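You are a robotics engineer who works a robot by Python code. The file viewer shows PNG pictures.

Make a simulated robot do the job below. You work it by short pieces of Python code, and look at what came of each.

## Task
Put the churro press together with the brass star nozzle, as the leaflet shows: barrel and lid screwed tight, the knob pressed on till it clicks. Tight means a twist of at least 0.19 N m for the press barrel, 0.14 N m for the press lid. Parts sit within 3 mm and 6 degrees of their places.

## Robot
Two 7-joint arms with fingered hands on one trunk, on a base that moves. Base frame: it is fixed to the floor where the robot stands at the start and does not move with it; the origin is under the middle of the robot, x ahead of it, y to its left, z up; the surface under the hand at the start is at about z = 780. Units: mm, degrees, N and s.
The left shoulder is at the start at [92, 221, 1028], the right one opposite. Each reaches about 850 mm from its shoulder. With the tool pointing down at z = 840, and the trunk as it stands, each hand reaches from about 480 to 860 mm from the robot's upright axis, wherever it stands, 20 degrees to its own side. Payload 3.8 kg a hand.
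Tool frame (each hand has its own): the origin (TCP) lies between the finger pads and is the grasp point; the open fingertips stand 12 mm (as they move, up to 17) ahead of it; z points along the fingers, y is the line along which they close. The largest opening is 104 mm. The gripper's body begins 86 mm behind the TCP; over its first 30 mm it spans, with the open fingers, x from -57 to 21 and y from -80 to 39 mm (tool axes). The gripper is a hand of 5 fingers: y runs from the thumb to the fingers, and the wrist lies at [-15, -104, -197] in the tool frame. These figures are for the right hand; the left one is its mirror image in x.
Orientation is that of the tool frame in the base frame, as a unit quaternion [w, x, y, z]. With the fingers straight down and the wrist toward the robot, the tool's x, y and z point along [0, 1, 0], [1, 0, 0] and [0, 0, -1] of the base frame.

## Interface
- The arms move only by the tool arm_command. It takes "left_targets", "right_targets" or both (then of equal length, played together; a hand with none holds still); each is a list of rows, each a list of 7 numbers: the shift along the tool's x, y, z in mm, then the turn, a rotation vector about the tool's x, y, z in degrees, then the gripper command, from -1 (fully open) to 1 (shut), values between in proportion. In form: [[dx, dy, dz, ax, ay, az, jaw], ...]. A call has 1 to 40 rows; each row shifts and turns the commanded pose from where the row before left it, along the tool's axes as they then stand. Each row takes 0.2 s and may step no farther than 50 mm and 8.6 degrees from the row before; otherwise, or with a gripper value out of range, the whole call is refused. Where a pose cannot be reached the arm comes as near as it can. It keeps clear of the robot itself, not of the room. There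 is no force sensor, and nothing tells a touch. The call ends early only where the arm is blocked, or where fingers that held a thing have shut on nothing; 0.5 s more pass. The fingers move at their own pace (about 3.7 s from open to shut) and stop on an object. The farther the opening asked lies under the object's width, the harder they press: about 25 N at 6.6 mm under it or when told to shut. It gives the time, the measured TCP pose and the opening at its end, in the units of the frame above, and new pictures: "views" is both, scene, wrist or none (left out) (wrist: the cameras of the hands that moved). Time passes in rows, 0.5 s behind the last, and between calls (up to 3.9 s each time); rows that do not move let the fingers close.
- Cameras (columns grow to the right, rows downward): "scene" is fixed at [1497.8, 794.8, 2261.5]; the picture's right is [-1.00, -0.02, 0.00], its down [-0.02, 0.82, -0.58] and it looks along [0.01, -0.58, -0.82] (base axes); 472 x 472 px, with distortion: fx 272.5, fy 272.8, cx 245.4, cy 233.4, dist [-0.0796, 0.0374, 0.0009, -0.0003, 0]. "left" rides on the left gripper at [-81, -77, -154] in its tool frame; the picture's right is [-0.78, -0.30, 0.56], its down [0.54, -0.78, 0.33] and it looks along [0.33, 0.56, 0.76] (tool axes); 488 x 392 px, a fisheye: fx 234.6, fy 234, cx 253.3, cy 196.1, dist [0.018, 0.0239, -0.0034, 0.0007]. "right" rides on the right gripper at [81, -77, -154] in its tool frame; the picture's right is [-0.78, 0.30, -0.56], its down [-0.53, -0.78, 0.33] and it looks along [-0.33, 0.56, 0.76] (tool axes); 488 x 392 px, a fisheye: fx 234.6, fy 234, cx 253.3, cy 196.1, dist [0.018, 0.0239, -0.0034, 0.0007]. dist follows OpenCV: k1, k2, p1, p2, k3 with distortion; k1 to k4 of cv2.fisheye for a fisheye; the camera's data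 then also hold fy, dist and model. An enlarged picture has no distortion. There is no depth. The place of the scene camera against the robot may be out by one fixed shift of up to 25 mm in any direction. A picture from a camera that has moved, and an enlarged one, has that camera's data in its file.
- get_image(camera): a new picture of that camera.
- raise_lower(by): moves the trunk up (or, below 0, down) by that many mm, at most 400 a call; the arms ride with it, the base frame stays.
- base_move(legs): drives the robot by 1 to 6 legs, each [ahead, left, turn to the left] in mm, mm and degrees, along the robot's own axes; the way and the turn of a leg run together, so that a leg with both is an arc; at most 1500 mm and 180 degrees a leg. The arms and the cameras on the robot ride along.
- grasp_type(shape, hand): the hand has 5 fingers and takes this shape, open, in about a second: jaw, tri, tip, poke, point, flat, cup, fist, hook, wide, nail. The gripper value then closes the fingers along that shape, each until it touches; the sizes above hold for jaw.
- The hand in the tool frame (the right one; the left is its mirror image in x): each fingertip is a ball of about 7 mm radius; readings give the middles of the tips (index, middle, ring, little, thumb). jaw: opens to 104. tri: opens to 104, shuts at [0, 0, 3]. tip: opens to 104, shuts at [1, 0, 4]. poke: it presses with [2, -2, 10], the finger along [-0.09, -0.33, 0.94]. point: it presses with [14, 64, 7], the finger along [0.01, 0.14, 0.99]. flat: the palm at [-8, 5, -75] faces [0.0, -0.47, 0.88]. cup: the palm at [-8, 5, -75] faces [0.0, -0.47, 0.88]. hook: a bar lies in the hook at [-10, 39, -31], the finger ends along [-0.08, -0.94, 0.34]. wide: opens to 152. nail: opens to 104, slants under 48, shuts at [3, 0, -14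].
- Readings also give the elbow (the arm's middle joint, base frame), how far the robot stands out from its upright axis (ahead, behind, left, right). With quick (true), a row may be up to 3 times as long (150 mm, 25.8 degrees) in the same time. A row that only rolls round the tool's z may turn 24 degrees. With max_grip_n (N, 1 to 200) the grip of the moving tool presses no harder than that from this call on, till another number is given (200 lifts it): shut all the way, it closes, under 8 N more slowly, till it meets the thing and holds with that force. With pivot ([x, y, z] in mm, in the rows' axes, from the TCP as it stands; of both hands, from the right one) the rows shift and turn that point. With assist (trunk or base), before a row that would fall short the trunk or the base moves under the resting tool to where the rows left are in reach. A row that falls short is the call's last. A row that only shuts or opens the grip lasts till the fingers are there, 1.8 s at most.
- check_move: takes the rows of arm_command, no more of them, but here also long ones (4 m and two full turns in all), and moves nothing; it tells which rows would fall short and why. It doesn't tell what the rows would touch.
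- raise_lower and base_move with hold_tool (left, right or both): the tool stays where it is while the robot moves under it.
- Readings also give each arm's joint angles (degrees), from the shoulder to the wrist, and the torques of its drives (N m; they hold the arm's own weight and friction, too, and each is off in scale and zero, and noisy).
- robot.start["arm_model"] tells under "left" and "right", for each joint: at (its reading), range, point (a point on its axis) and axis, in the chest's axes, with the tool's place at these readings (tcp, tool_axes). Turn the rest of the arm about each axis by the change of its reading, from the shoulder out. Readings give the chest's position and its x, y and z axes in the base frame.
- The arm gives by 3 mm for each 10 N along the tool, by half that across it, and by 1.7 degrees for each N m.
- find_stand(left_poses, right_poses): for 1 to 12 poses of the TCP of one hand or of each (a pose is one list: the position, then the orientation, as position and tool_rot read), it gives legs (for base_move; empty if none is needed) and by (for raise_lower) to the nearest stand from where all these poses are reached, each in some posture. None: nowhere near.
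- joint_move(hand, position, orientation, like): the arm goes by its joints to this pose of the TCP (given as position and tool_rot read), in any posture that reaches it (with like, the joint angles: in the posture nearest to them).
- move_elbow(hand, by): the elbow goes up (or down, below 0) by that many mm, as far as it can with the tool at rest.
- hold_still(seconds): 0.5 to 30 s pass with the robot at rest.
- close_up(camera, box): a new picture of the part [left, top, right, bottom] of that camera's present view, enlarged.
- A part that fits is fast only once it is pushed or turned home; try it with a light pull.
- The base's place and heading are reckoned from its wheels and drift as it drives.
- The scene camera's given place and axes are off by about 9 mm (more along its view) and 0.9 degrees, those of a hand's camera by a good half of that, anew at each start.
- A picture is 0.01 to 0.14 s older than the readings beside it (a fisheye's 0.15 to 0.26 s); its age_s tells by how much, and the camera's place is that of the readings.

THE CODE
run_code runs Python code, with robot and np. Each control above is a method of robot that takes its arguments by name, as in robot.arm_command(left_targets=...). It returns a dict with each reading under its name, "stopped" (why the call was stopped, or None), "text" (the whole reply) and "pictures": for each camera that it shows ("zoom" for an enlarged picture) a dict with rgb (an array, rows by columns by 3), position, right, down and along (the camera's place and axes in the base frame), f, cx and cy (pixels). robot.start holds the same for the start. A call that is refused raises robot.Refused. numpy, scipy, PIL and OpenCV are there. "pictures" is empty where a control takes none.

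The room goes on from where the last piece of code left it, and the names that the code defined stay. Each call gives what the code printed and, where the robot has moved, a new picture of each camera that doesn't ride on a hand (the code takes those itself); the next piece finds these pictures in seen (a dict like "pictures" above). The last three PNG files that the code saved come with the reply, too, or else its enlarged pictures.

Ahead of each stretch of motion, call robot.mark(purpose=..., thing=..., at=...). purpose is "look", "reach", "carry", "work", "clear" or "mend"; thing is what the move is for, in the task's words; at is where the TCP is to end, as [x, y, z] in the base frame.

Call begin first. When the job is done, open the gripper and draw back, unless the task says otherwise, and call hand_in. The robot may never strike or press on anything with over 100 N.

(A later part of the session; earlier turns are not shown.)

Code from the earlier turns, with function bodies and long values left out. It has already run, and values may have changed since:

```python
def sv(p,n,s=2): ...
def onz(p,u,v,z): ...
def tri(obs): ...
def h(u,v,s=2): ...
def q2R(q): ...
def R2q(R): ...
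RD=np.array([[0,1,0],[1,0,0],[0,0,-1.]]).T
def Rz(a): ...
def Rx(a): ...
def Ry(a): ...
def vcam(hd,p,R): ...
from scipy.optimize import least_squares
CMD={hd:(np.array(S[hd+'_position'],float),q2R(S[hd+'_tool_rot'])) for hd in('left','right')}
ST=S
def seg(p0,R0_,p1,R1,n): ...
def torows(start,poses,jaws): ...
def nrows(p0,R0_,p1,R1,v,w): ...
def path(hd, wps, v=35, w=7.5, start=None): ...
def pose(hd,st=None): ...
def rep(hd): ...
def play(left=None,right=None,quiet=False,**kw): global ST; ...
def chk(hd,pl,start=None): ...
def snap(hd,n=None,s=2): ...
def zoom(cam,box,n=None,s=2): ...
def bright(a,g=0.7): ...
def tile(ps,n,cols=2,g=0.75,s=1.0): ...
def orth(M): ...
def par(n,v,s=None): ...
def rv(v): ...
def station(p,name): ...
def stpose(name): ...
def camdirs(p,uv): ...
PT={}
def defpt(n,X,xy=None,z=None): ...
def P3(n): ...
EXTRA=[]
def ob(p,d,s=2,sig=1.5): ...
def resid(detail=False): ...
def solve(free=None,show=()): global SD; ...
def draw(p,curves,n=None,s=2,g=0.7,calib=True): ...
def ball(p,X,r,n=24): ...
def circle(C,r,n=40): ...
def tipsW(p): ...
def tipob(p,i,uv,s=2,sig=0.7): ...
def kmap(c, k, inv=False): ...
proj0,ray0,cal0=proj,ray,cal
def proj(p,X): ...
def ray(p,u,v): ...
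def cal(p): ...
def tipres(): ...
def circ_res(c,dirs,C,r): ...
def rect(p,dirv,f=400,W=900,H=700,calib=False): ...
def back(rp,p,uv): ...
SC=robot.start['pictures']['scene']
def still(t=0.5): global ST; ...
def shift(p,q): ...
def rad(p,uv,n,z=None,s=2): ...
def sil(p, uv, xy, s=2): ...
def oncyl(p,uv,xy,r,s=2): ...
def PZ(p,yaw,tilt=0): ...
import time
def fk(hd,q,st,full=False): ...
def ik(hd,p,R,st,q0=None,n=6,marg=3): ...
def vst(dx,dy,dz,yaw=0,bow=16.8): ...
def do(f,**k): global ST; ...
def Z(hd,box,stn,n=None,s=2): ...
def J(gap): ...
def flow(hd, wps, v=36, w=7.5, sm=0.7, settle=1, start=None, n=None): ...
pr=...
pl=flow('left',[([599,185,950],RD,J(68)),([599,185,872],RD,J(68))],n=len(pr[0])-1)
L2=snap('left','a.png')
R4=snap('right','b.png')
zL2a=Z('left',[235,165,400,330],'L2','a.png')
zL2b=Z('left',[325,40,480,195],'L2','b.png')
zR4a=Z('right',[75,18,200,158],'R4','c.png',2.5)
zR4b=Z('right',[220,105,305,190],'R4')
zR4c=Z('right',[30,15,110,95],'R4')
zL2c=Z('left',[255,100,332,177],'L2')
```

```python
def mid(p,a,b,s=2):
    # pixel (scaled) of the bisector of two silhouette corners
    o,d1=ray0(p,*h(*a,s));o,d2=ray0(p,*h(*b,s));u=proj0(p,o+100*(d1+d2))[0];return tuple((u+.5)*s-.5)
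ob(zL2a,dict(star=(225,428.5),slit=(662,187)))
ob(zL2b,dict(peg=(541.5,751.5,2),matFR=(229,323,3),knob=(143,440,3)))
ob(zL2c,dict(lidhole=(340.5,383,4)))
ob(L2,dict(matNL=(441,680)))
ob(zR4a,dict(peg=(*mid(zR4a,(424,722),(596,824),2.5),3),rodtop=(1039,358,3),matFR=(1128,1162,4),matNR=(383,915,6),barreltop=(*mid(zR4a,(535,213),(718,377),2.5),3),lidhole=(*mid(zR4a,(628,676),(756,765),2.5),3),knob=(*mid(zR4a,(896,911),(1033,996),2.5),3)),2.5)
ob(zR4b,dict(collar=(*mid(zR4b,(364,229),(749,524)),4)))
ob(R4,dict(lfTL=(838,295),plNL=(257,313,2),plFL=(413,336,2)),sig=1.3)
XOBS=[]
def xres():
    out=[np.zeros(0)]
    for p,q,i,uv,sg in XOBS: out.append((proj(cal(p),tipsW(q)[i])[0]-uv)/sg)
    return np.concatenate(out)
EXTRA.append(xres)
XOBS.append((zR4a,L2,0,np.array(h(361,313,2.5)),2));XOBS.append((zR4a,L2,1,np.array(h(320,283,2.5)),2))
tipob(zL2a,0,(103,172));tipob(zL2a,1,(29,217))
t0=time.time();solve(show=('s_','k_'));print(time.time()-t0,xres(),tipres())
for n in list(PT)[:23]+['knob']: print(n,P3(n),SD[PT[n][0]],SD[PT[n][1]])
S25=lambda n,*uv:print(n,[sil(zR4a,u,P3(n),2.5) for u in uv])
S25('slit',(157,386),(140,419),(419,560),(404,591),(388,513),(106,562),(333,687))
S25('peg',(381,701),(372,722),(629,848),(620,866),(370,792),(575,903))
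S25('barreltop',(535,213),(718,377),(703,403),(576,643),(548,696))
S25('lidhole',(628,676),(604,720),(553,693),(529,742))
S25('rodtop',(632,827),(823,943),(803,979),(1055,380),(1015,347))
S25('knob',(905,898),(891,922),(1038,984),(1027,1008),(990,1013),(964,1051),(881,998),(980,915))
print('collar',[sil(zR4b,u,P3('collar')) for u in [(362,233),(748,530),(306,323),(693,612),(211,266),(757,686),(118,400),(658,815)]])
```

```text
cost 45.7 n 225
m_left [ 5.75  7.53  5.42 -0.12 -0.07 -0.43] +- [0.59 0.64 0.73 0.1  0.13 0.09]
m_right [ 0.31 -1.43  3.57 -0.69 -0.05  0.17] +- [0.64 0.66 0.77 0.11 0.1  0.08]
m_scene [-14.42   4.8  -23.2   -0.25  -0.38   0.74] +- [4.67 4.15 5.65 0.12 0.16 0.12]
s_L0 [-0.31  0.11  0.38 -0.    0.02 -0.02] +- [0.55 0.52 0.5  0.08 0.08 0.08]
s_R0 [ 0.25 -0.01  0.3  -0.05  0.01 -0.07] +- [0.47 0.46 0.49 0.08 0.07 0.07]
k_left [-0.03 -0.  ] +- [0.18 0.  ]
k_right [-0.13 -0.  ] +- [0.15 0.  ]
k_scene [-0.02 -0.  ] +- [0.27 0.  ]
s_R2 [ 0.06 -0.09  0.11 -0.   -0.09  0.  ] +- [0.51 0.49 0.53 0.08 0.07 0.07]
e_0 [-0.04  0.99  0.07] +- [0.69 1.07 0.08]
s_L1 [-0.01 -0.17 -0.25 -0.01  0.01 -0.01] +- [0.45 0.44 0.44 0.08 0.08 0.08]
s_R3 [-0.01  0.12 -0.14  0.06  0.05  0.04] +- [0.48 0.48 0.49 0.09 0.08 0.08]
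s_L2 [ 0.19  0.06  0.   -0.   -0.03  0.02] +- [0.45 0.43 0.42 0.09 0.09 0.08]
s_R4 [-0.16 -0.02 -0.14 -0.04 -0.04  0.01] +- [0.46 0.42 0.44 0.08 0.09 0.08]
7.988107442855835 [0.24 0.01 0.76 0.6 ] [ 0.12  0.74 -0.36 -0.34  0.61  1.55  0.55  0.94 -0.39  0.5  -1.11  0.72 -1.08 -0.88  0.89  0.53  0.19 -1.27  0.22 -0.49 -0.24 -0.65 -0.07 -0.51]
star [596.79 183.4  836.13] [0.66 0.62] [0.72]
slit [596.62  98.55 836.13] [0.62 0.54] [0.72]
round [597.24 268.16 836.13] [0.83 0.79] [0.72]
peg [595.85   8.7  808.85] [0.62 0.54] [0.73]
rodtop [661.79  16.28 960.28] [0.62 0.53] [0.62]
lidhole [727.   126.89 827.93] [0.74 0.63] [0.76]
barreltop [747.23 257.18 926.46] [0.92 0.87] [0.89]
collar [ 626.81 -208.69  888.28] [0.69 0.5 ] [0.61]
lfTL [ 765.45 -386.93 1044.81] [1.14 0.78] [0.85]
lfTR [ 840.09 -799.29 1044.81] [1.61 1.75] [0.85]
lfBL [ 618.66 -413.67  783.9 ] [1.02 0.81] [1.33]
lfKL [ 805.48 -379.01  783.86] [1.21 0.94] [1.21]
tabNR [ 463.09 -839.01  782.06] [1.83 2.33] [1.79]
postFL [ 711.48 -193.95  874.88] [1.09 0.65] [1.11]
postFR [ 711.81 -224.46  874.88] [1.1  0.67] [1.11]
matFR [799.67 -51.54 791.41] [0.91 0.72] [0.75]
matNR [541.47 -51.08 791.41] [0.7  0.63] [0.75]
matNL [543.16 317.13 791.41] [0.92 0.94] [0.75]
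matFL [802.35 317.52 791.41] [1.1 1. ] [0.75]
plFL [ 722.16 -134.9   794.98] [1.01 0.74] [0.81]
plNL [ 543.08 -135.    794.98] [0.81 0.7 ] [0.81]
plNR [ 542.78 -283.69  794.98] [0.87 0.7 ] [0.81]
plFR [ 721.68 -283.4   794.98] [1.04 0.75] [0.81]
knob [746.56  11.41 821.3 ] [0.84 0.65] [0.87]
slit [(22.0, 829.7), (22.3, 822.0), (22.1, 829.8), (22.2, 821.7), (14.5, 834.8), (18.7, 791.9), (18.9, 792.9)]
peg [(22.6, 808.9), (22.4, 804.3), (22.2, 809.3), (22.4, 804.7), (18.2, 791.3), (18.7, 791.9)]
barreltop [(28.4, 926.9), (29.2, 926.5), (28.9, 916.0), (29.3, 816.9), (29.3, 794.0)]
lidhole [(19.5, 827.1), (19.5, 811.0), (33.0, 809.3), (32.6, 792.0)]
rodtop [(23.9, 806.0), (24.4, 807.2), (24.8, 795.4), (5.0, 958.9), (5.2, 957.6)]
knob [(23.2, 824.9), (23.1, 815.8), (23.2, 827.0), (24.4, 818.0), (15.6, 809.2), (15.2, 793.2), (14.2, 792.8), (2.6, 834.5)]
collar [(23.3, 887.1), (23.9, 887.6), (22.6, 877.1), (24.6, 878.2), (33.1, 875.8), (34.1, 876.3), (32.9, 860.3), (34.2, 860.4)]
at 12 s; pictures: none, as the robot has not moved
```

```python
def sync(hd,stn): CMD[hd]=stpose(stn)
def grip(hd,j,n=1): return [CMD[hd]]*n,[j]*n
def cat(*pls): return sum([list(p[0]) for p in pls],[]),sum([list(p[1]) for p in pls],[])
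def then(pl,j,n=1): return list(pl[0])+[pl[0][-1]]*n,list(pl[1])+[j]*n
sync('left','L2');print(CMD['left'][0])
robot.mark(purpose='reach',thing='brass star nozzle',at=[597,183,829])
play(left=then(flow('left',[([597.2,183.4,829],RD,J(58))],v=16),1,2),max_grip_n=10)
print(ST['left_fingertips'])
zL3=Z('left',[200,170,320,290],'L3','a.png')
def Zat(hd,X,half,stn,n=None,s=2):
    p=snap(hd) if hd!='scene' else SC
    station(p,stn if hd!='scene' else 'scene');u,v=proj(cal(p),X)[0]
    return Z(hd,[u-half,v-half,u+half,v+half],p['st'],n,s)
zz=Zat('right',[597,183,835],18,'R5','b.png')
```

```text
[598.33 183.85 870.51]
left t 15.7 pos [597.1 183.9 828.9] err [-0.1  0.5 -0.1] rot err [0.   0.32 0.16] gap 35.1 stopped None
   q [68.1, 86.7, -70.2, 111.2, 63.5, -46.5, 34.4] tq [11.42, 6.3, 9.67, 1.04, -0.12, 0.74, -0.22] elbow [189.0, 306.6, 1093.8]
[[-8.7, 21.2, 4.2], [9.0, 21.7, 4.4], [23.1, -7.3, -62.4], [35.8, -7.9, -68.1], [0.5, -30.8, 3.5]]
station L3 cam-vs-tool [ 0.3  -1.46  1.43] [-0.07 -0.12  0.09]
station R5 cam-vs-tool [1.13 0.88 0.3 ] [-0.02  0.12  0.08]
at 16 s; pictures: scene, a.png, b.png
```

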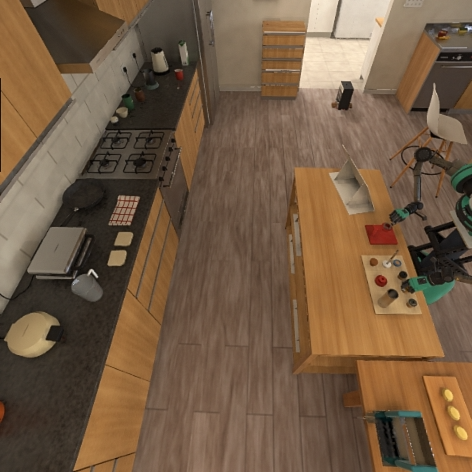

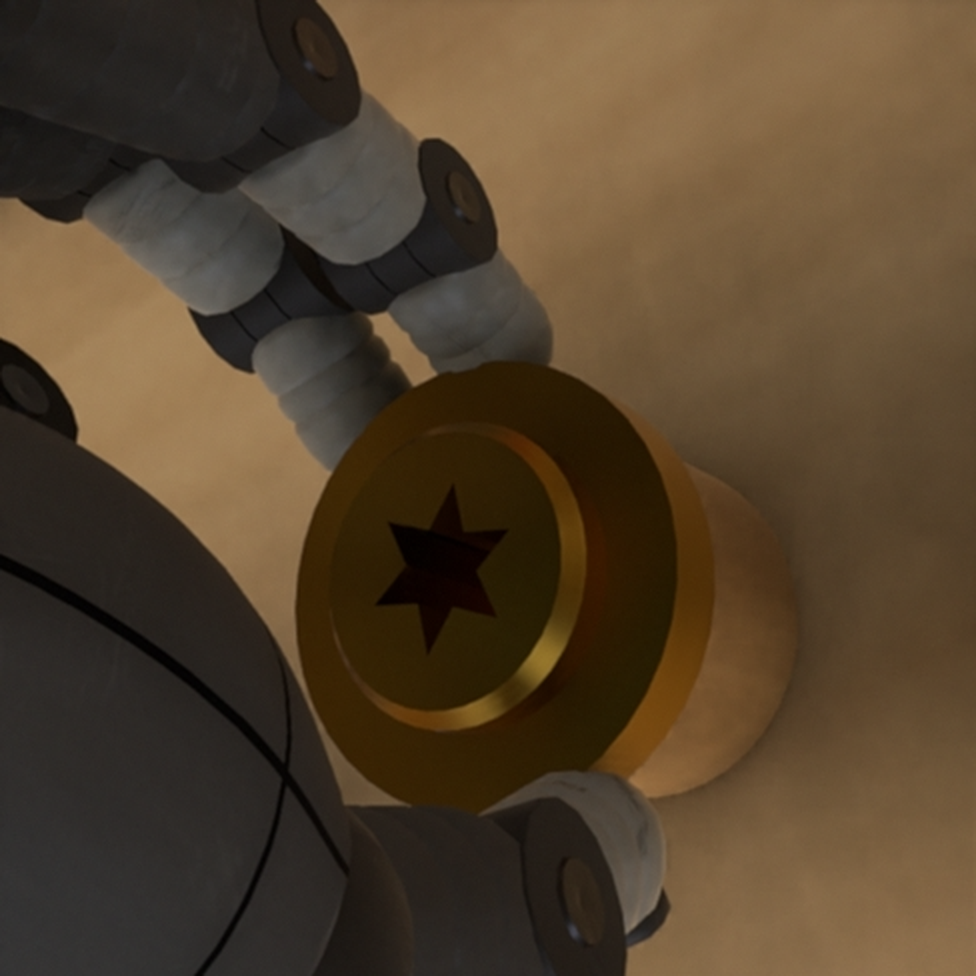

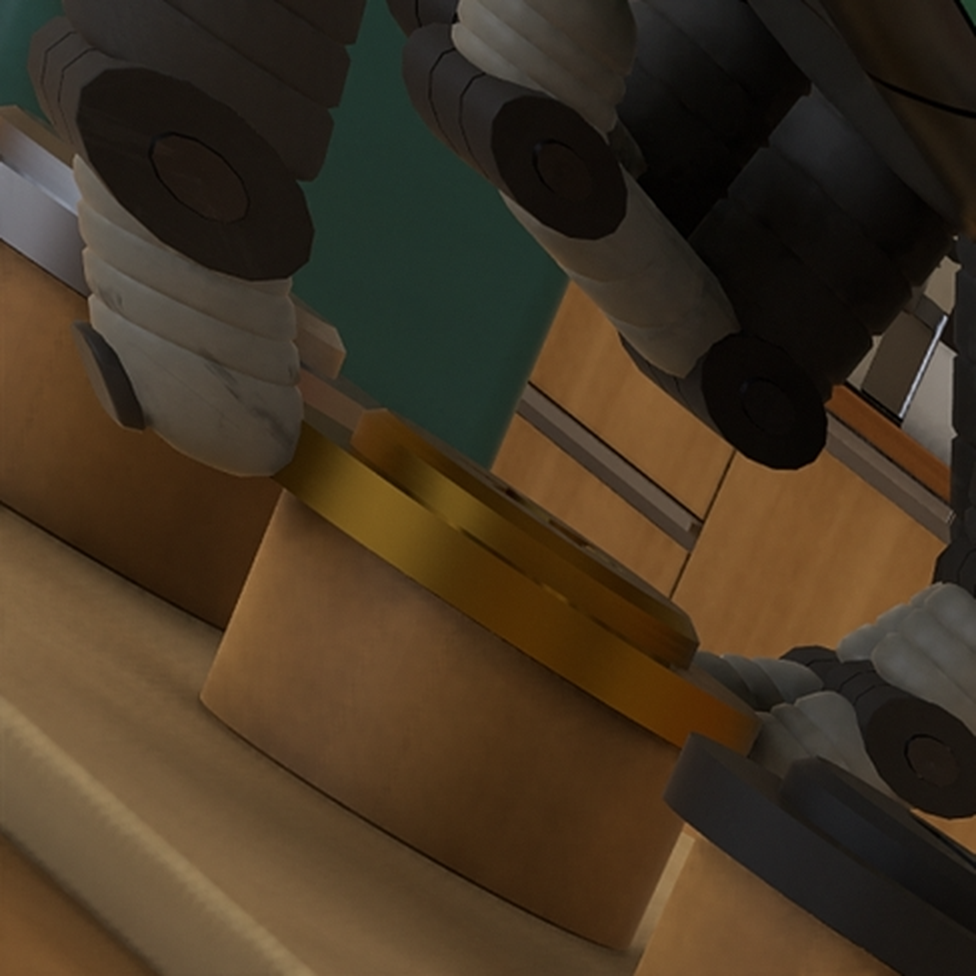

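```python
print(onz(cal(zL3),*h(442,569),836.1))
robot.mark(purpose='carry',thing='brass star nozzle',at=[629,-209,896])
pl=flow('left',[([598.5,183.4,880],RD,1,15),([560,60,935],RD,1),([560,-30,945],RD,1),([629.5,-208.7,945],RD,1),([629.5,-208.7,931],RD,1,12)],v=40)
print(chk('left',pl))
play(left=pl)
print(ST['left_fingertips'])
zL4=Z('left',[205,175,335,305],'L4','a.png')
zR6=Zat('right',[627,-209,905],42,'R6','b.png')
```

```text
[594.86 183.26 836.1 ]
every row is in reach
left fingertips at the last pose, as now bent (base frame): [[653.0, -218.0, 928.0], [653.0, -200.0, 928.0], [624.0, -185.0, 994.0], [623.0, -173.0, 1000.0], [600.0, -209.0, 929.0]]
left t 19.5 pos [ 630.6 -209.3  932.3] err [ 1.1 -0.6  1.3] rot err [0.   0.32 0.16] gap 34.8 stopped None
   q [88.7, 24.3, -74.1, 103.1, 46.1, -92.4, 71.3] tq [20.0, 0.21, 9.98, 2.04, -0.54, 0.6, -0.22] elbow [423.9, 110.7, 1060.2]
[[-8.7, 21.2, 4.2], [9.0, 21.7, 4.4], [24.6, -5.1, -65.6], [37.2, -5.3, -71.0], [0.5, -30.8, 3.5]]
station L4 cam-vs-tool [ 0.1   0.38 -0.55] [-0.03  0.05 -0.03]
station R6 cam-vs-tool [1.23 0.88 0.2 ] [-0.02  0.12  0.07]
at 20 s; pictures: scene, a.png, b.png
```

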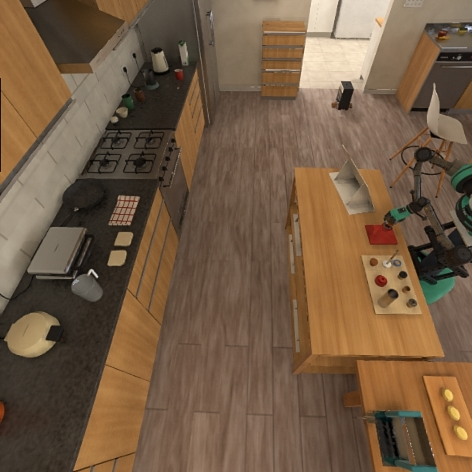

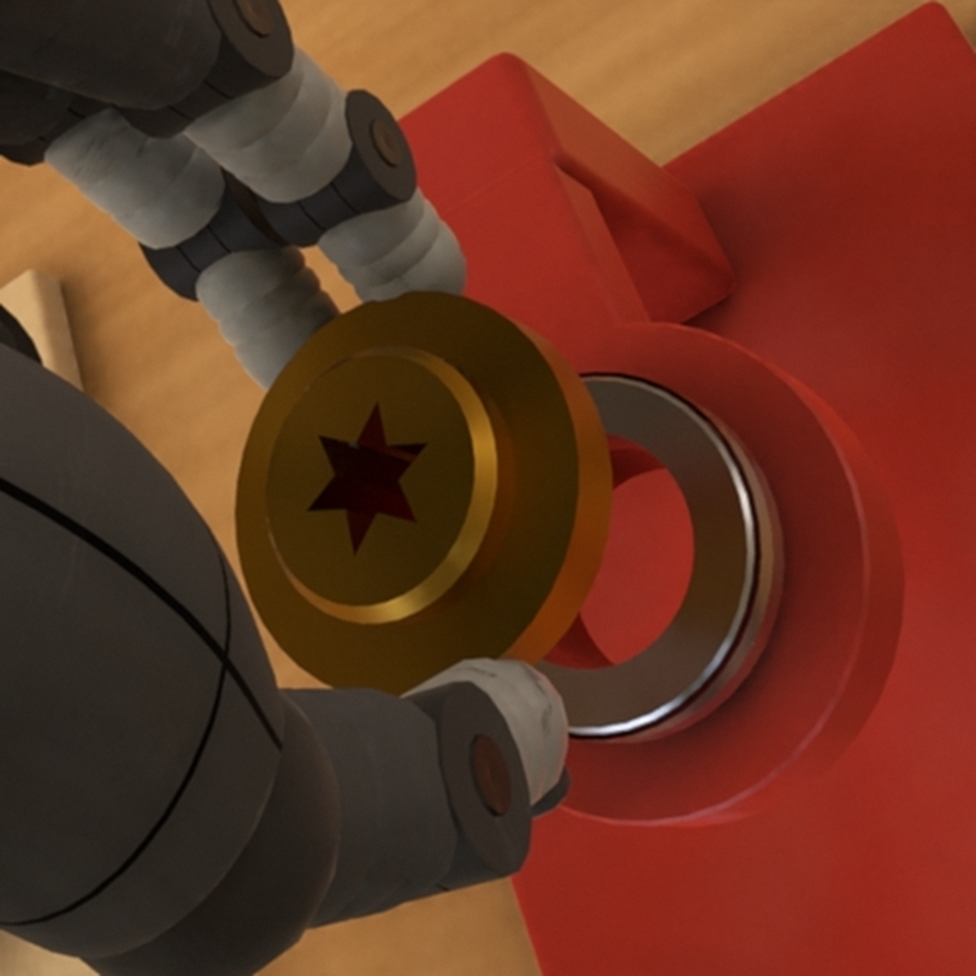

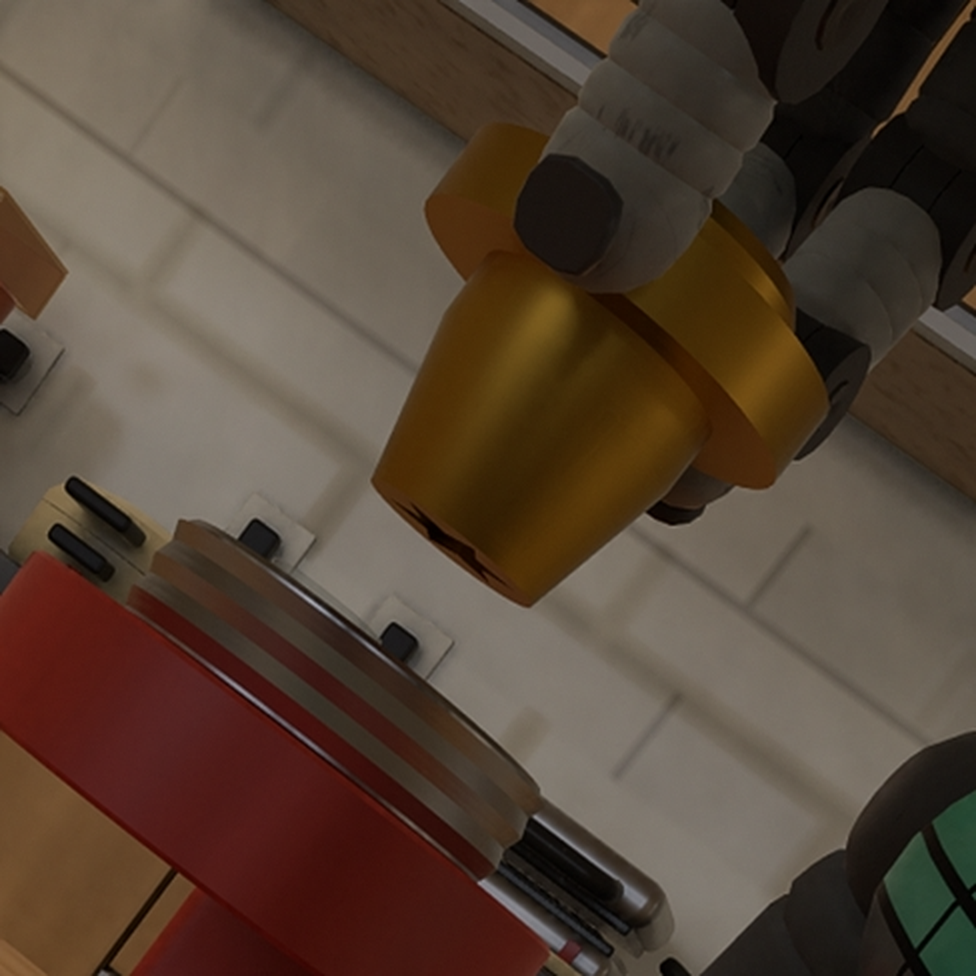

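```python
_t=np.linspace(0,2*np.pi,1440,endpoint=False);_CS=np.stack([np.cos(_t),np.sin(_t),0*_t],1);_TS=np.stack([-np.sin(_t),np.cos(_t),0*_t],1)
def fitobj(C0,obs,dims={},sig=(20,20,20,.01,.01),tilt0=(0,0),name='',s=2,ms=0.15):
    # obs: (pic,dz,r,[uv..]) ; dz None = cylinder outline ; r 0 = point on the axis ; dz/r may be names in dims {name:(value,sigma)}
    pre=[]
    for o in obs:
        c=cal(o[0]);ss=o[4] if len(o)>4 else s
        pre.append((c['position'],np.array([ray(c,*h(*u,ss))[1] for u in o[3]]),o[1],o[2]))
    dn=list(dims);x0=np.array([*C0,*tilt0]+[dims[k][0] for k in dn],float);sg=np.array([*sig]+[dims[k][1] for k in dn],float)
    def res(x):
        D=dict(zip(dn,x[5:]));R=rv([x[3],x[4],0]);a=R[:,2];out=[]
        for o,ds,dz,r in pre:
            dz=D.get(dz,dz);r=D.get(r,r)
            if dz is None:
                n=np.cross(ds,a);n/=np.linalg.norm(n,axis=1)[:,None];out.append(np.abs(n@(x[:3]-o))-r)
            elif r==0:
                e=x[:3]+a*dz-o;out.append(np.cross(ds,e).ravel())
            else:
                Q=x[:3]+a*dz+r*_CS@R.T-o;k=np.argmin((Q*Q).sum(1)[:,None]-(Q@ds.T)**2,0)
                n=np.cross(ds,_TS[k]@R.T);n/=np.linalg.norm(n,axis=1)[:,None];out.append((Q[k]*n).sum(1))
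        return out
    f=lambda x:np.concatenate([np.concatenate(res(x))/ms,(x-x0)/sg])
    so=least_squares(f,x0,loss='soft_l1',f_scale=2,x_scale='jac');x=so.x;sd=np.sqrt(np.diag(np.linalg.pinv(so.jac.T@so.jac)))
    print(name,'C',x[:3],'+-',sd[:3],'tilt',x[3:5],'+-',sd[3:5],{k:round(float(v),2) for k,v in zip(dn,x[5:])},'rms',[round(float(np.sqrt((e**2).mean())),2) for e in res(x)])
    return x
for q in (zR6,zz): q['st']='R4'
colobs=[(zL4,0,'rh',[(612,435),(650,450),(680,487),(694,545),(685,598),(660,639),(620,663),(570,668)]),
 (zR4b,0,'ro',[(367,233),(480,289),(560,349),(660,432),(742,516)]),(zR4b,None,'rr',[(165,330),(135,373),(735,724),(690,780)]),
 (zL4,'dr','rr',[(700,333),(790,381),(843,461),(866,570),(838,700),(765,788),(660,824)])]
col=fitobj(P3('collar'),colobs,dict(rh=(15.4,1),ro=(23,1),rr=(33.6,1),dr=(-12,.5)),name='collar')
nz=fitobj([628,-209,925],[(zL4,14,0,[(368,479)]),(zL4,8,'rf',[(235,510),(250,430),(300,345),(360,305),(430,292),(500,316),(560,395),(579,480),(560,570),(255,610),(310,675)]),
 (zR6,0,'rf',[(426,208),(445,199),(490,207),(680,342),(735,404),(775,474),(755,488),(440,246)]),(zR6,8,'rf',[(490,125),(535,130),(760,285),(825,390)]),(zR6,'dt',0,[mid(zR6,(372,481),(530,606))])],dict(rf=(22.4,.5),dt=(-25,5)),sig=(20,20,20,3,3),name='nozzle')
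print(col[:2]-nz[:2],stpose('L4')[0],sil(zR6,(470,277),nz),sil(zR6,(705,441),nz))
```

```text
collar C [ 627.14 -209.46  887.99] +- [0.1  0.09 0.09] tilt [0. 0.] +- [0.01 0.01] {'rh': 15.49, 'ro': 24.75, 'rr': 33.72, 'dr': -11.95} rms [0.22, 0.28, 0.15, 0.28]
nozzle C [ 627.32 -209.36  926.  ] +- [0.08 0.07 0.08] tilt [0.43 0.48] +- [0.19 0.3 ] {'rf': 22.16, 'dt': -23.89} rms [0.25, 0.22, 0.24, 0.32, 0.12]
[-0.18 -0.1 ] [ 630.65 -209.11  932.03] (14.9, 923.3) (13.9, 925.4)
at 20 s; pictures: none, as the robot has not moved
```

```python
sync('left','L4')
AX=col[:2].copy()
p=CMD['left'][0]+[*(col[:2]-nz[:2]),0];R=CMD['left'][1]
robot.mark(purpose='carry',thing='brass star nozzle',at=list(p+[0,0,-38.3]))
play(left=flow('left',[(p+[0,0,-26],R,1,13),(p+[0,0,-38.3],R,1,5)]))
zR7=Zat('right',[627,-209,895],36,'R4','a.png')
```

```text
left t 21.1 pos [ 632.3 -208.   895.1] err [1.83 1.21 1.37] rot err [-0.06  0.05  0.02] gap 35.1 stopped None
   q [85.2, 24.7, -76.2, 102.9, 42.5, -89.3, 72.4] tq [18.23, -0.38, 8.34, 1.55, -0.32, 0.24, -0.26] elbow [417.8, 111.9, 1046.1]
at 21 s; pictures: scene, a.png
```

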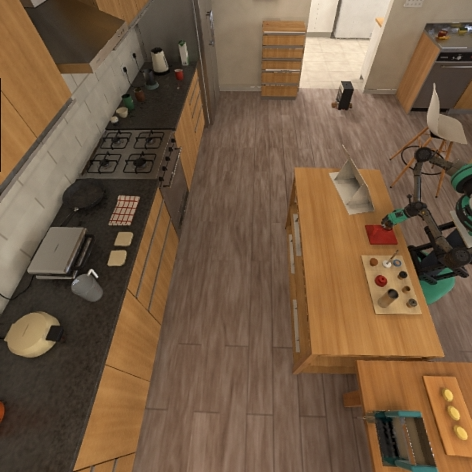

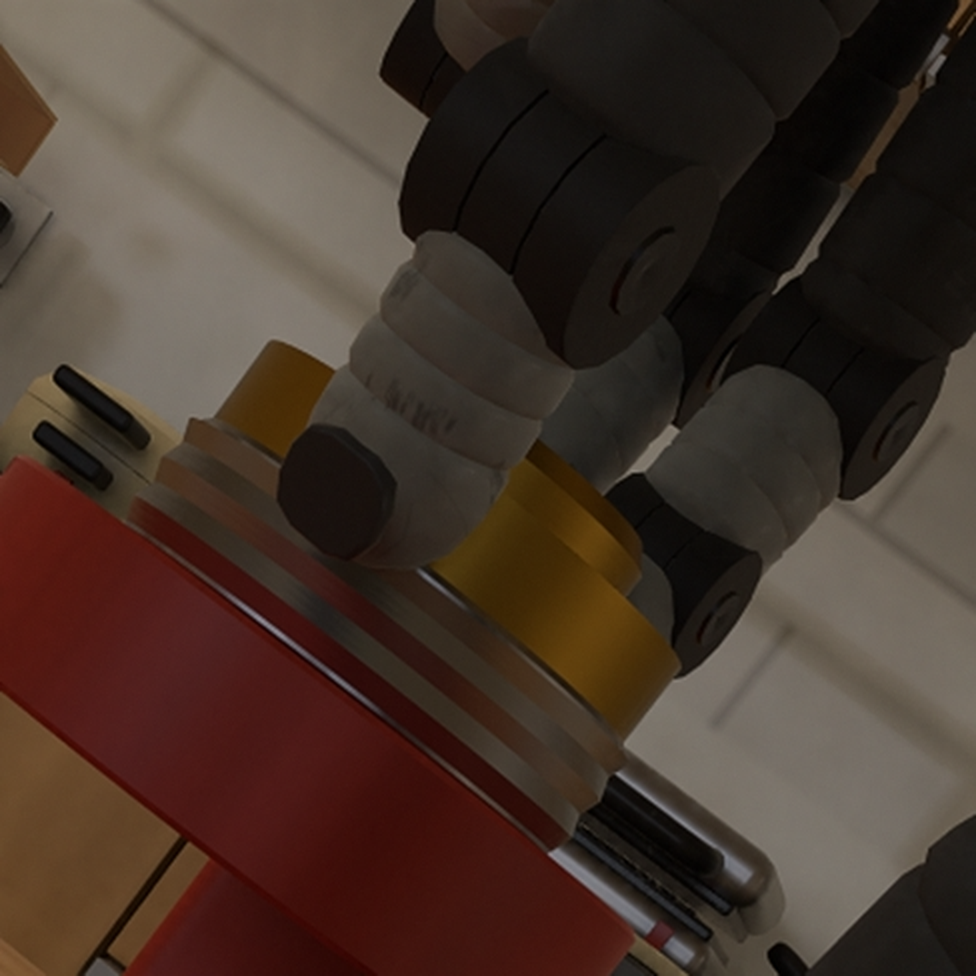

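```python
zL5=Z('left',[205,175,335,305],'L5','a.png');print(stpose('L5')[0],ST['left_fingertips'],shift(zL4,zL5))
print([sil(zR7,u,AX) for u in [(270,341),(216,416),(682,660),(620,738)]])
```

```text
station L5 cam-vs-tool [-1.13 -2.31 -0.32] [-0.05 -0.16  0.02]
[ 631.74 -209.15  894.94] [[-8.7, 21.2, 4.2], [9.0, 21.7, 4.4], [24.6, -5.1, -65.6], [37.2, -5.3, -71.0], [0.5, -30.8, 3.5]] ((-0.543586780698746, 0.06397244762257515), 0.2858904267578125)
[(22.5, 895.8), (22.5, 888.2), (21.8, 896.3), (21.7, 888.0)]
at 21 s; pictures: a.png
```

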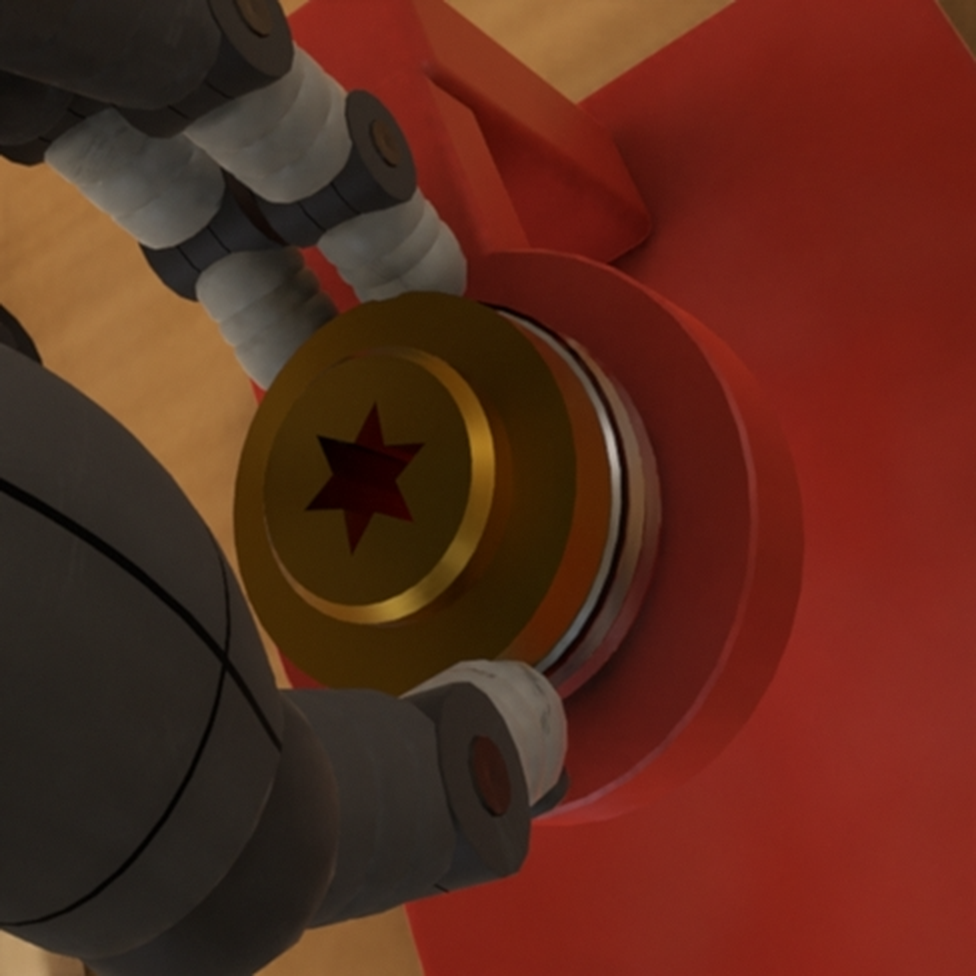

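```python
robot.mark(purpose='clear',thing='brass star nozzle',at=[630,-209,925])
play(left=grip('left',J(62)),quiet=True);print(ST['left_finger_gap'])
Rr=Rz(60)@RD;pr_=P3('peg')+Rr@[0,1.5,0]
p=CMD['left'][0]
pl=flow('left',[(p+[0,0,36],CMD['left'][1],J(62),18),([575,-70,915],Rz(48)@RD,J(62)),([pr_[0],pr_[1],865],Rr,J(62),30),([pr_[0],pr_[1],838],Rr,J(62),15)],w=8)
print(chk('left',pl))
robot.mark(purpose='reach',thing='blue sealing ring',at=[pr_[0],pr_[1],810])
play(left=pl);print(ST['left_fingertips'])
zL6=Z('left',[190,150,350,310],'L6','a.png')
zR8=Zat('right',[596,9,820],26,'R4','b.png')
zR8b=Zat('right',[627,-209,895],36,'R4','c.png')
```

```text
62.8
every row is in reach
left fingertips at the last pose, as now bent (base frame): [[624.0, 39.0, 834.0], [608.0, 48.0, 834.0], [571.0, 17.0, 893.0], [561.0, 22.0, 899.0], [577.0, -23.0, 835.0]]
left t 26.3 pos [596.3  10.3 836.4] err [-0.3  0.3 -1.6] rot err [ 0.16 -0.28 -0.13] gap 62.4 stopped None
   q [95.1, 46.7, -96.5, 111.3, 51.9, -103.0, 123.6] tq [17.62, 0.75, 8.77, 1.31, -0.41, -0.47, -0.22] elbow [365.3, 208.8, 1087.0]
[[-9.1, 37.7, 4.9], [9.1, 37.9, 4.1], [25.5, -7.3, -55.0], [36.1, -8.0, -61.9], [-0.1, -38.6, 2.7]]
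station L6 cam-vs-tool [ 2.26 -0.16  0.61] [-0.09  0.05  0.03]
at 26 s; pictures: scene, a.png, b.png, c.png
```

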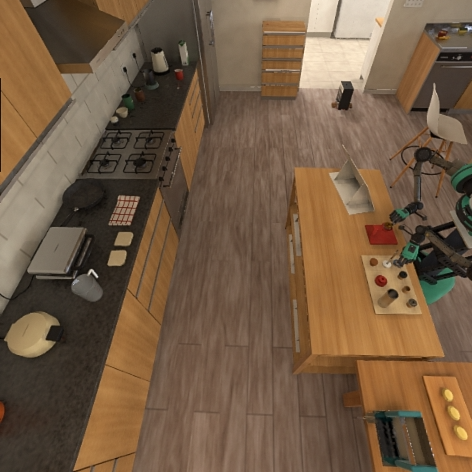

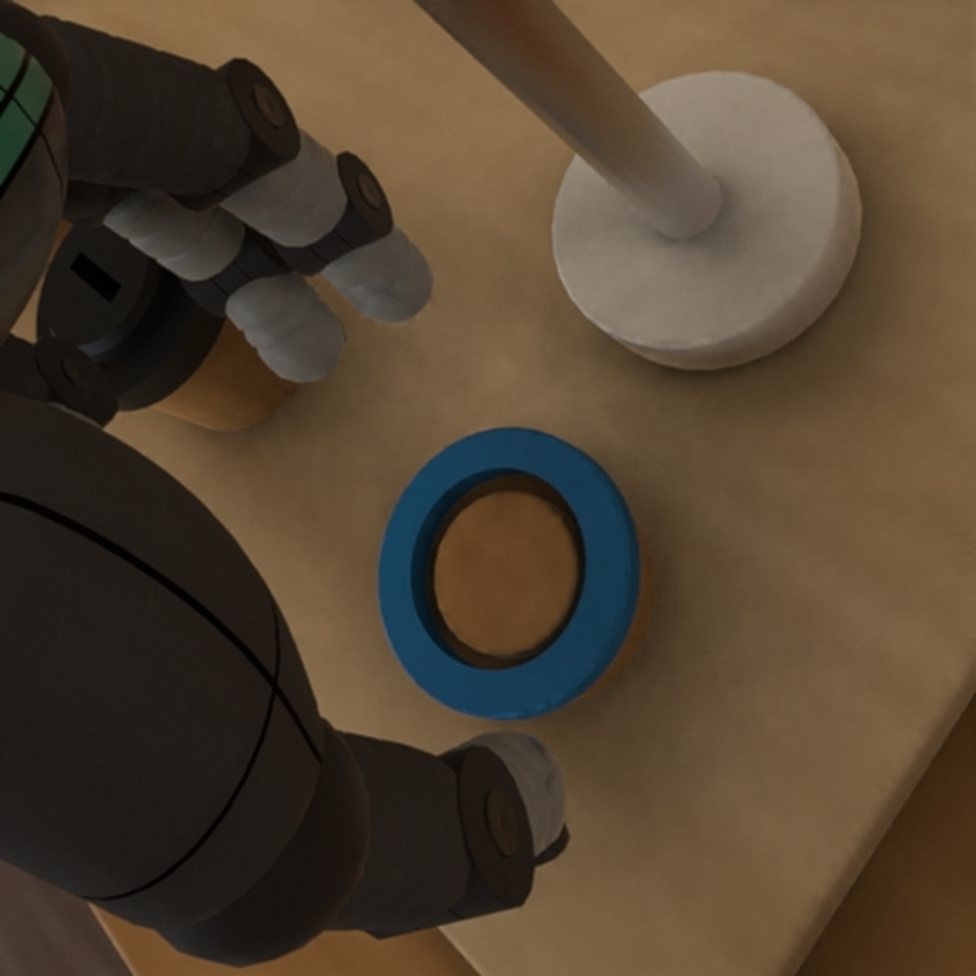

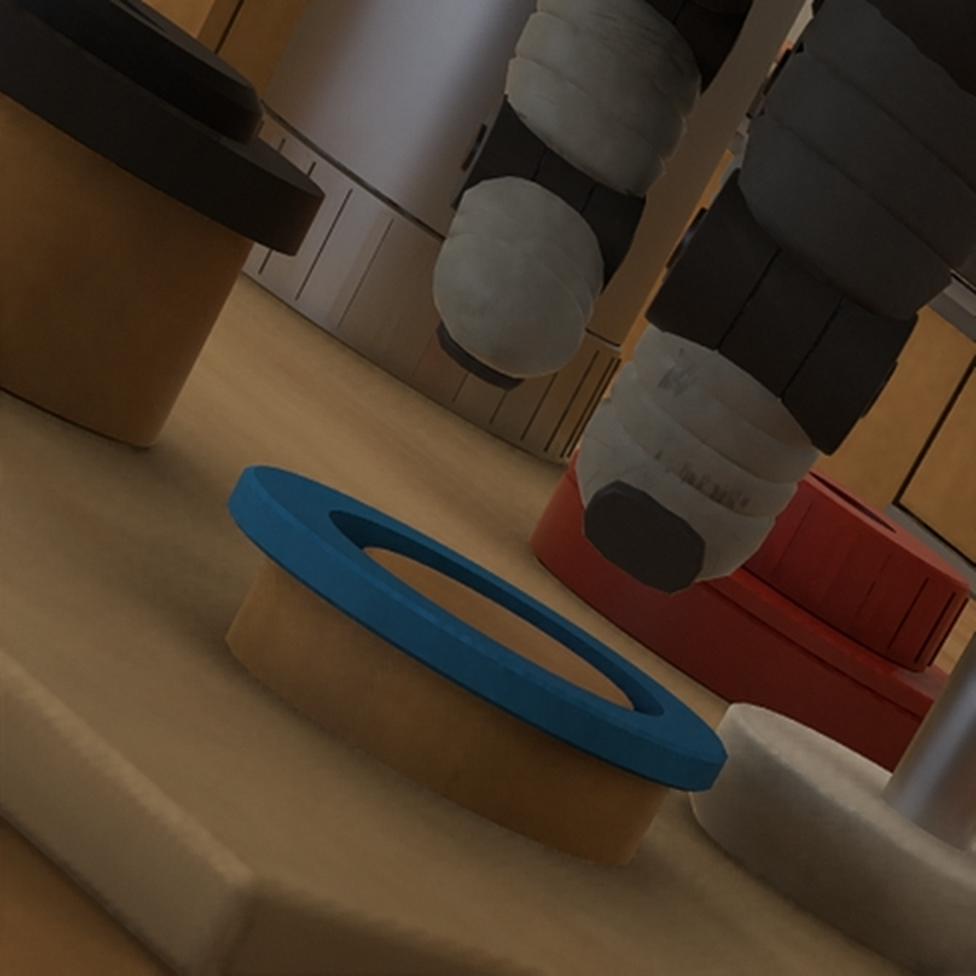

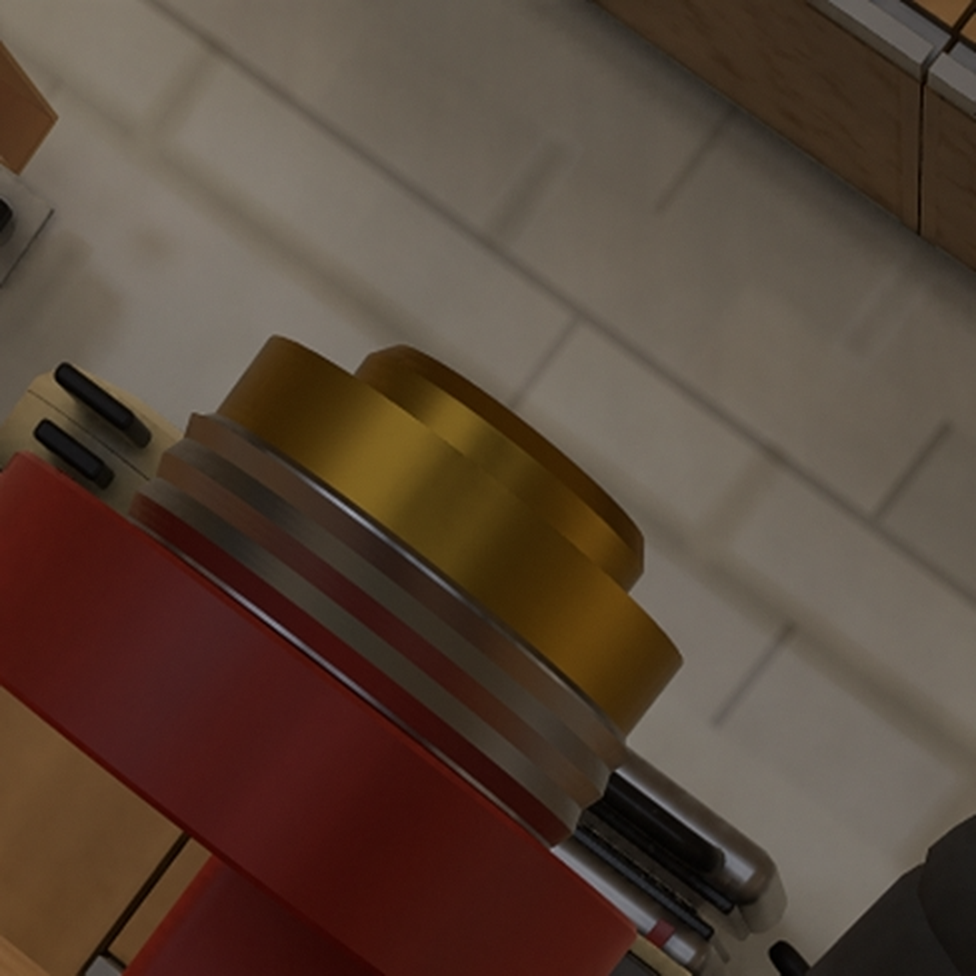

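```python
rg=fitobj(P3('peg'),[(zL6,0,'ri',[(411,575),(426,517),(465,479),(507,468),(555,487),(580,527),(585,565),(570,622),(530,661),(490,670),(445,653),(420,617)]),
 (zR8,0,'ri',[(330,514),(345,509),(430,540),(540,603),(630,668),(664,708),(645,715),(520,657),(420,596)]),
 (zL6,-.4,'ro',[(378,585),(395,509),(440,452),(510,427),(408,673)])],dict(ri=(15.6,1),ro=(22.4,1)),name='ring')
print([sil(zR8,u,rg) for u in [(246,467),(227,508),(727,755),(710,790)]],stpose('L6')[0])
print('nozzle',[sil(zR8b,u,AX) for u in [(272,336),(217,412),(683,660),(620,738),(369,354),(645,550),(398,345),(633,522)]])
ps=fitobj([661.8,16.3,806],[(zL6,0,'r',[(552,235),(567,170),(660,85),(720,71),(790,92),(590,318),(660,346)]),(zL6,None,'rr',[(420,3),(560,138),(640,215),(558,3),(640,100),(710,177)]),(zL2b,None,'rr',[(254,10),(264,300),(275,560),(356,10),(344,300),(333,560)])],dict(r=(24.4,1),rr=(6,1)),name='plunger')
```

```text
ring C [595.48   9.54 809.9 ] +- [0.06 0.09 0.11] tilt [ 0. -0.] +- [0.01 0.01] {'ri': 15.53, 'ro': 22.26} rms [0.12, 0.57, 0.06]
[(22.1, 809.1), (22.0, 804.3), (23.1, 809.3), (23.3, 804.6)] [597.43  10.22 836.71]
nozzle [(22.6, 896.2), (22.6, 888.5), (21.8, 896.4), (21.7, 888.0), (15.2, 900.1), (13.5, 901.7), (13.7, 902.2), (11.2, 902.9)]
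plunger C [660.21  17.71 805.41] +- [0.06 0.08 0.24] tilt [-0.  0.] +- [0.01 0.01] {'r': 23.99, 'rr': 5.9} rms [0.11, 0.23, 0.14]
at 26 s; pictures: none, as the robot has not moved
```

```python
sync('left','L6')
pg=np.array([595.5,9.8,810.4])+Rr@[0,1.3,0]
robot.mark(purpose='reach',thing='blue sealing ring',at=list(pg))
play(left=then(flow('left',[(pg,Rr,J(56))],v=13),1,1),max_grip_n=8)
print(ST['left_fingertips'])
zL7=Z('left',[205,175,335,305],'L7','a.png')
zR9=Zat('right',[596,9,815],26,'R4','b.png')
```

```text
left t 29.0 pos [595.3  10.7 810.2] err [-0.85 -0.23 -0.2 ] rot err [-0.22  0.06 -0.02] gap 36.8 stopped None
   q [92.3, 46.3, -97.4, 110.1, 49.7, -100.9, 124.6] tq [17.97, 0.6, 8.62, 1.11, -0.38, -0.56, -0.23] elbow [367.1, 204.3, 1073.9]
[[-8.8, 25.3, 3.5], [9.0, 25.1, 3.7], [24.7, -7.2, -60.2], [35.8, -8.1, -65.6], [0.2, -29.8, 3.3]]
station L7 cam-vs-tool [ 0.31 -0.16  2.11] [ 0.17 -0.03  0.  ]
at 29 s; pictures: scene, a.png, b.png
```

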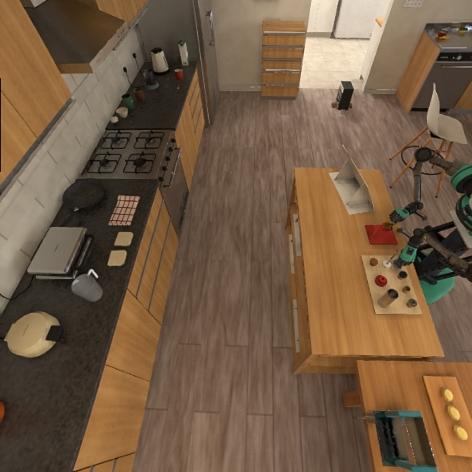

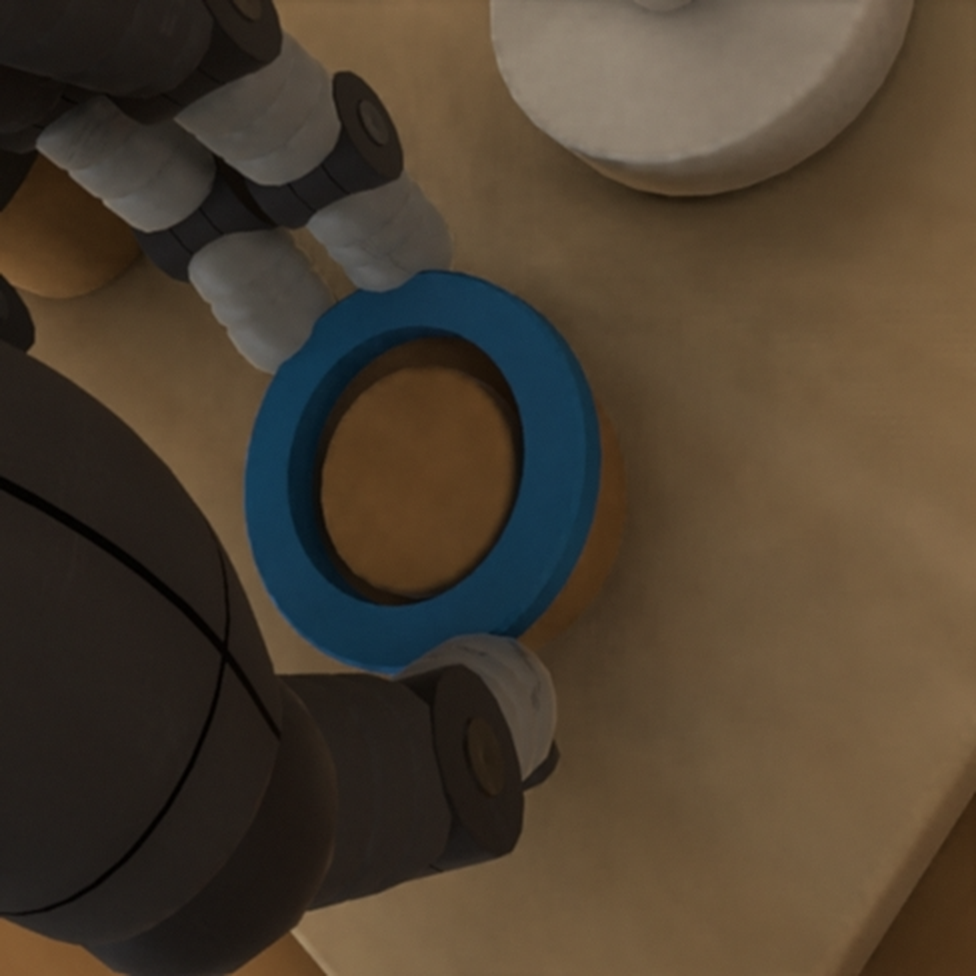

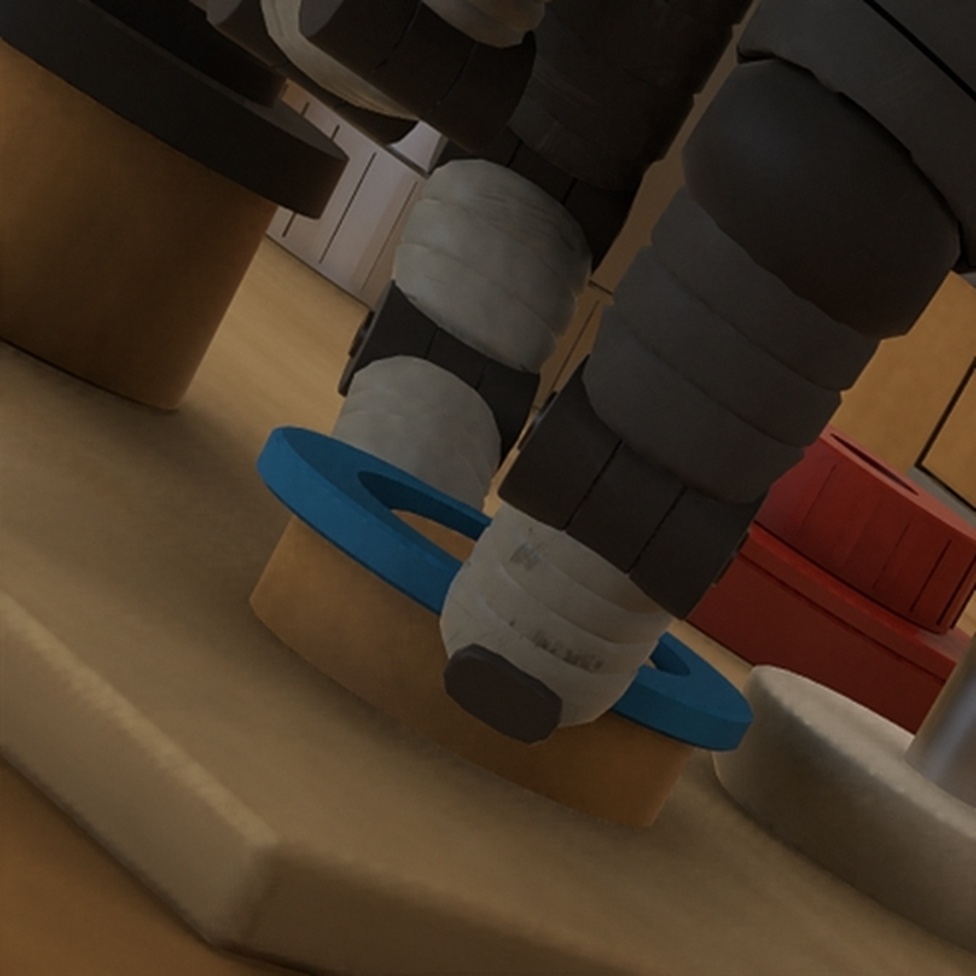

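```python
R4_=Rz(40)@RD;pt=np.array([*AX,0])+R4_@[0,1.3,0]
robot.mark(purpose='carry',thing='blue sealing ring',at=[pt[0],pt[1],902])
pl=flow('left',[(pg+[0,0,35],Rr,1,14),([590,-70,925],Rz(52)@RD,1),(pt+[0,0,932],R4_,1),(pt+[0,0,916],R4_,1,12)])
print(chk('left',pl)[:200])
play(left=pl);print(ST['left_fingertips'])
zL8=Z('left',[205,175,335,305],'L8','a.png')
zR10=Zat('right',[627,-209,900],36,'R4','b.png')
```

```text
every row is in reach
left fingertips at the last pose, as now bent (base frame): [[653.0, -199.0, 913.0], [641.0, -185.0, 913.0], [607.0, -193.0, 977.0], [599.0, -185.0, 982.0], [606.0, -227.0, 914.0
left t 32.3 pos [ 628.  -207.4  918.7] err [-0.14  1.22  2.7 ] rot err [-0.06  0.15  0.1 ] gap 37.6 stopped None
   q [110.2, 11.9, -99.3, 90.4, 66.6, -99.8, 116.2] tq [20.0, 0.38, 8.81, -0.93, -0.45, -0.39, -0.3] elbow [436.6, 49.2, 1153.0]
[[-8.3, 25.4, 4.0], [9.0, 25.1, 3.7], [25.3, -4.2, -65.3], [36.7, -5.7, -70.5], [0.2, -29.8, 3.3]]
station L8 cam-vs-tool [-0.18 -1.8  -1.95] [-0.11  0.01  0.04]
at 32 s; pictures: scene, a.png, b.png
```

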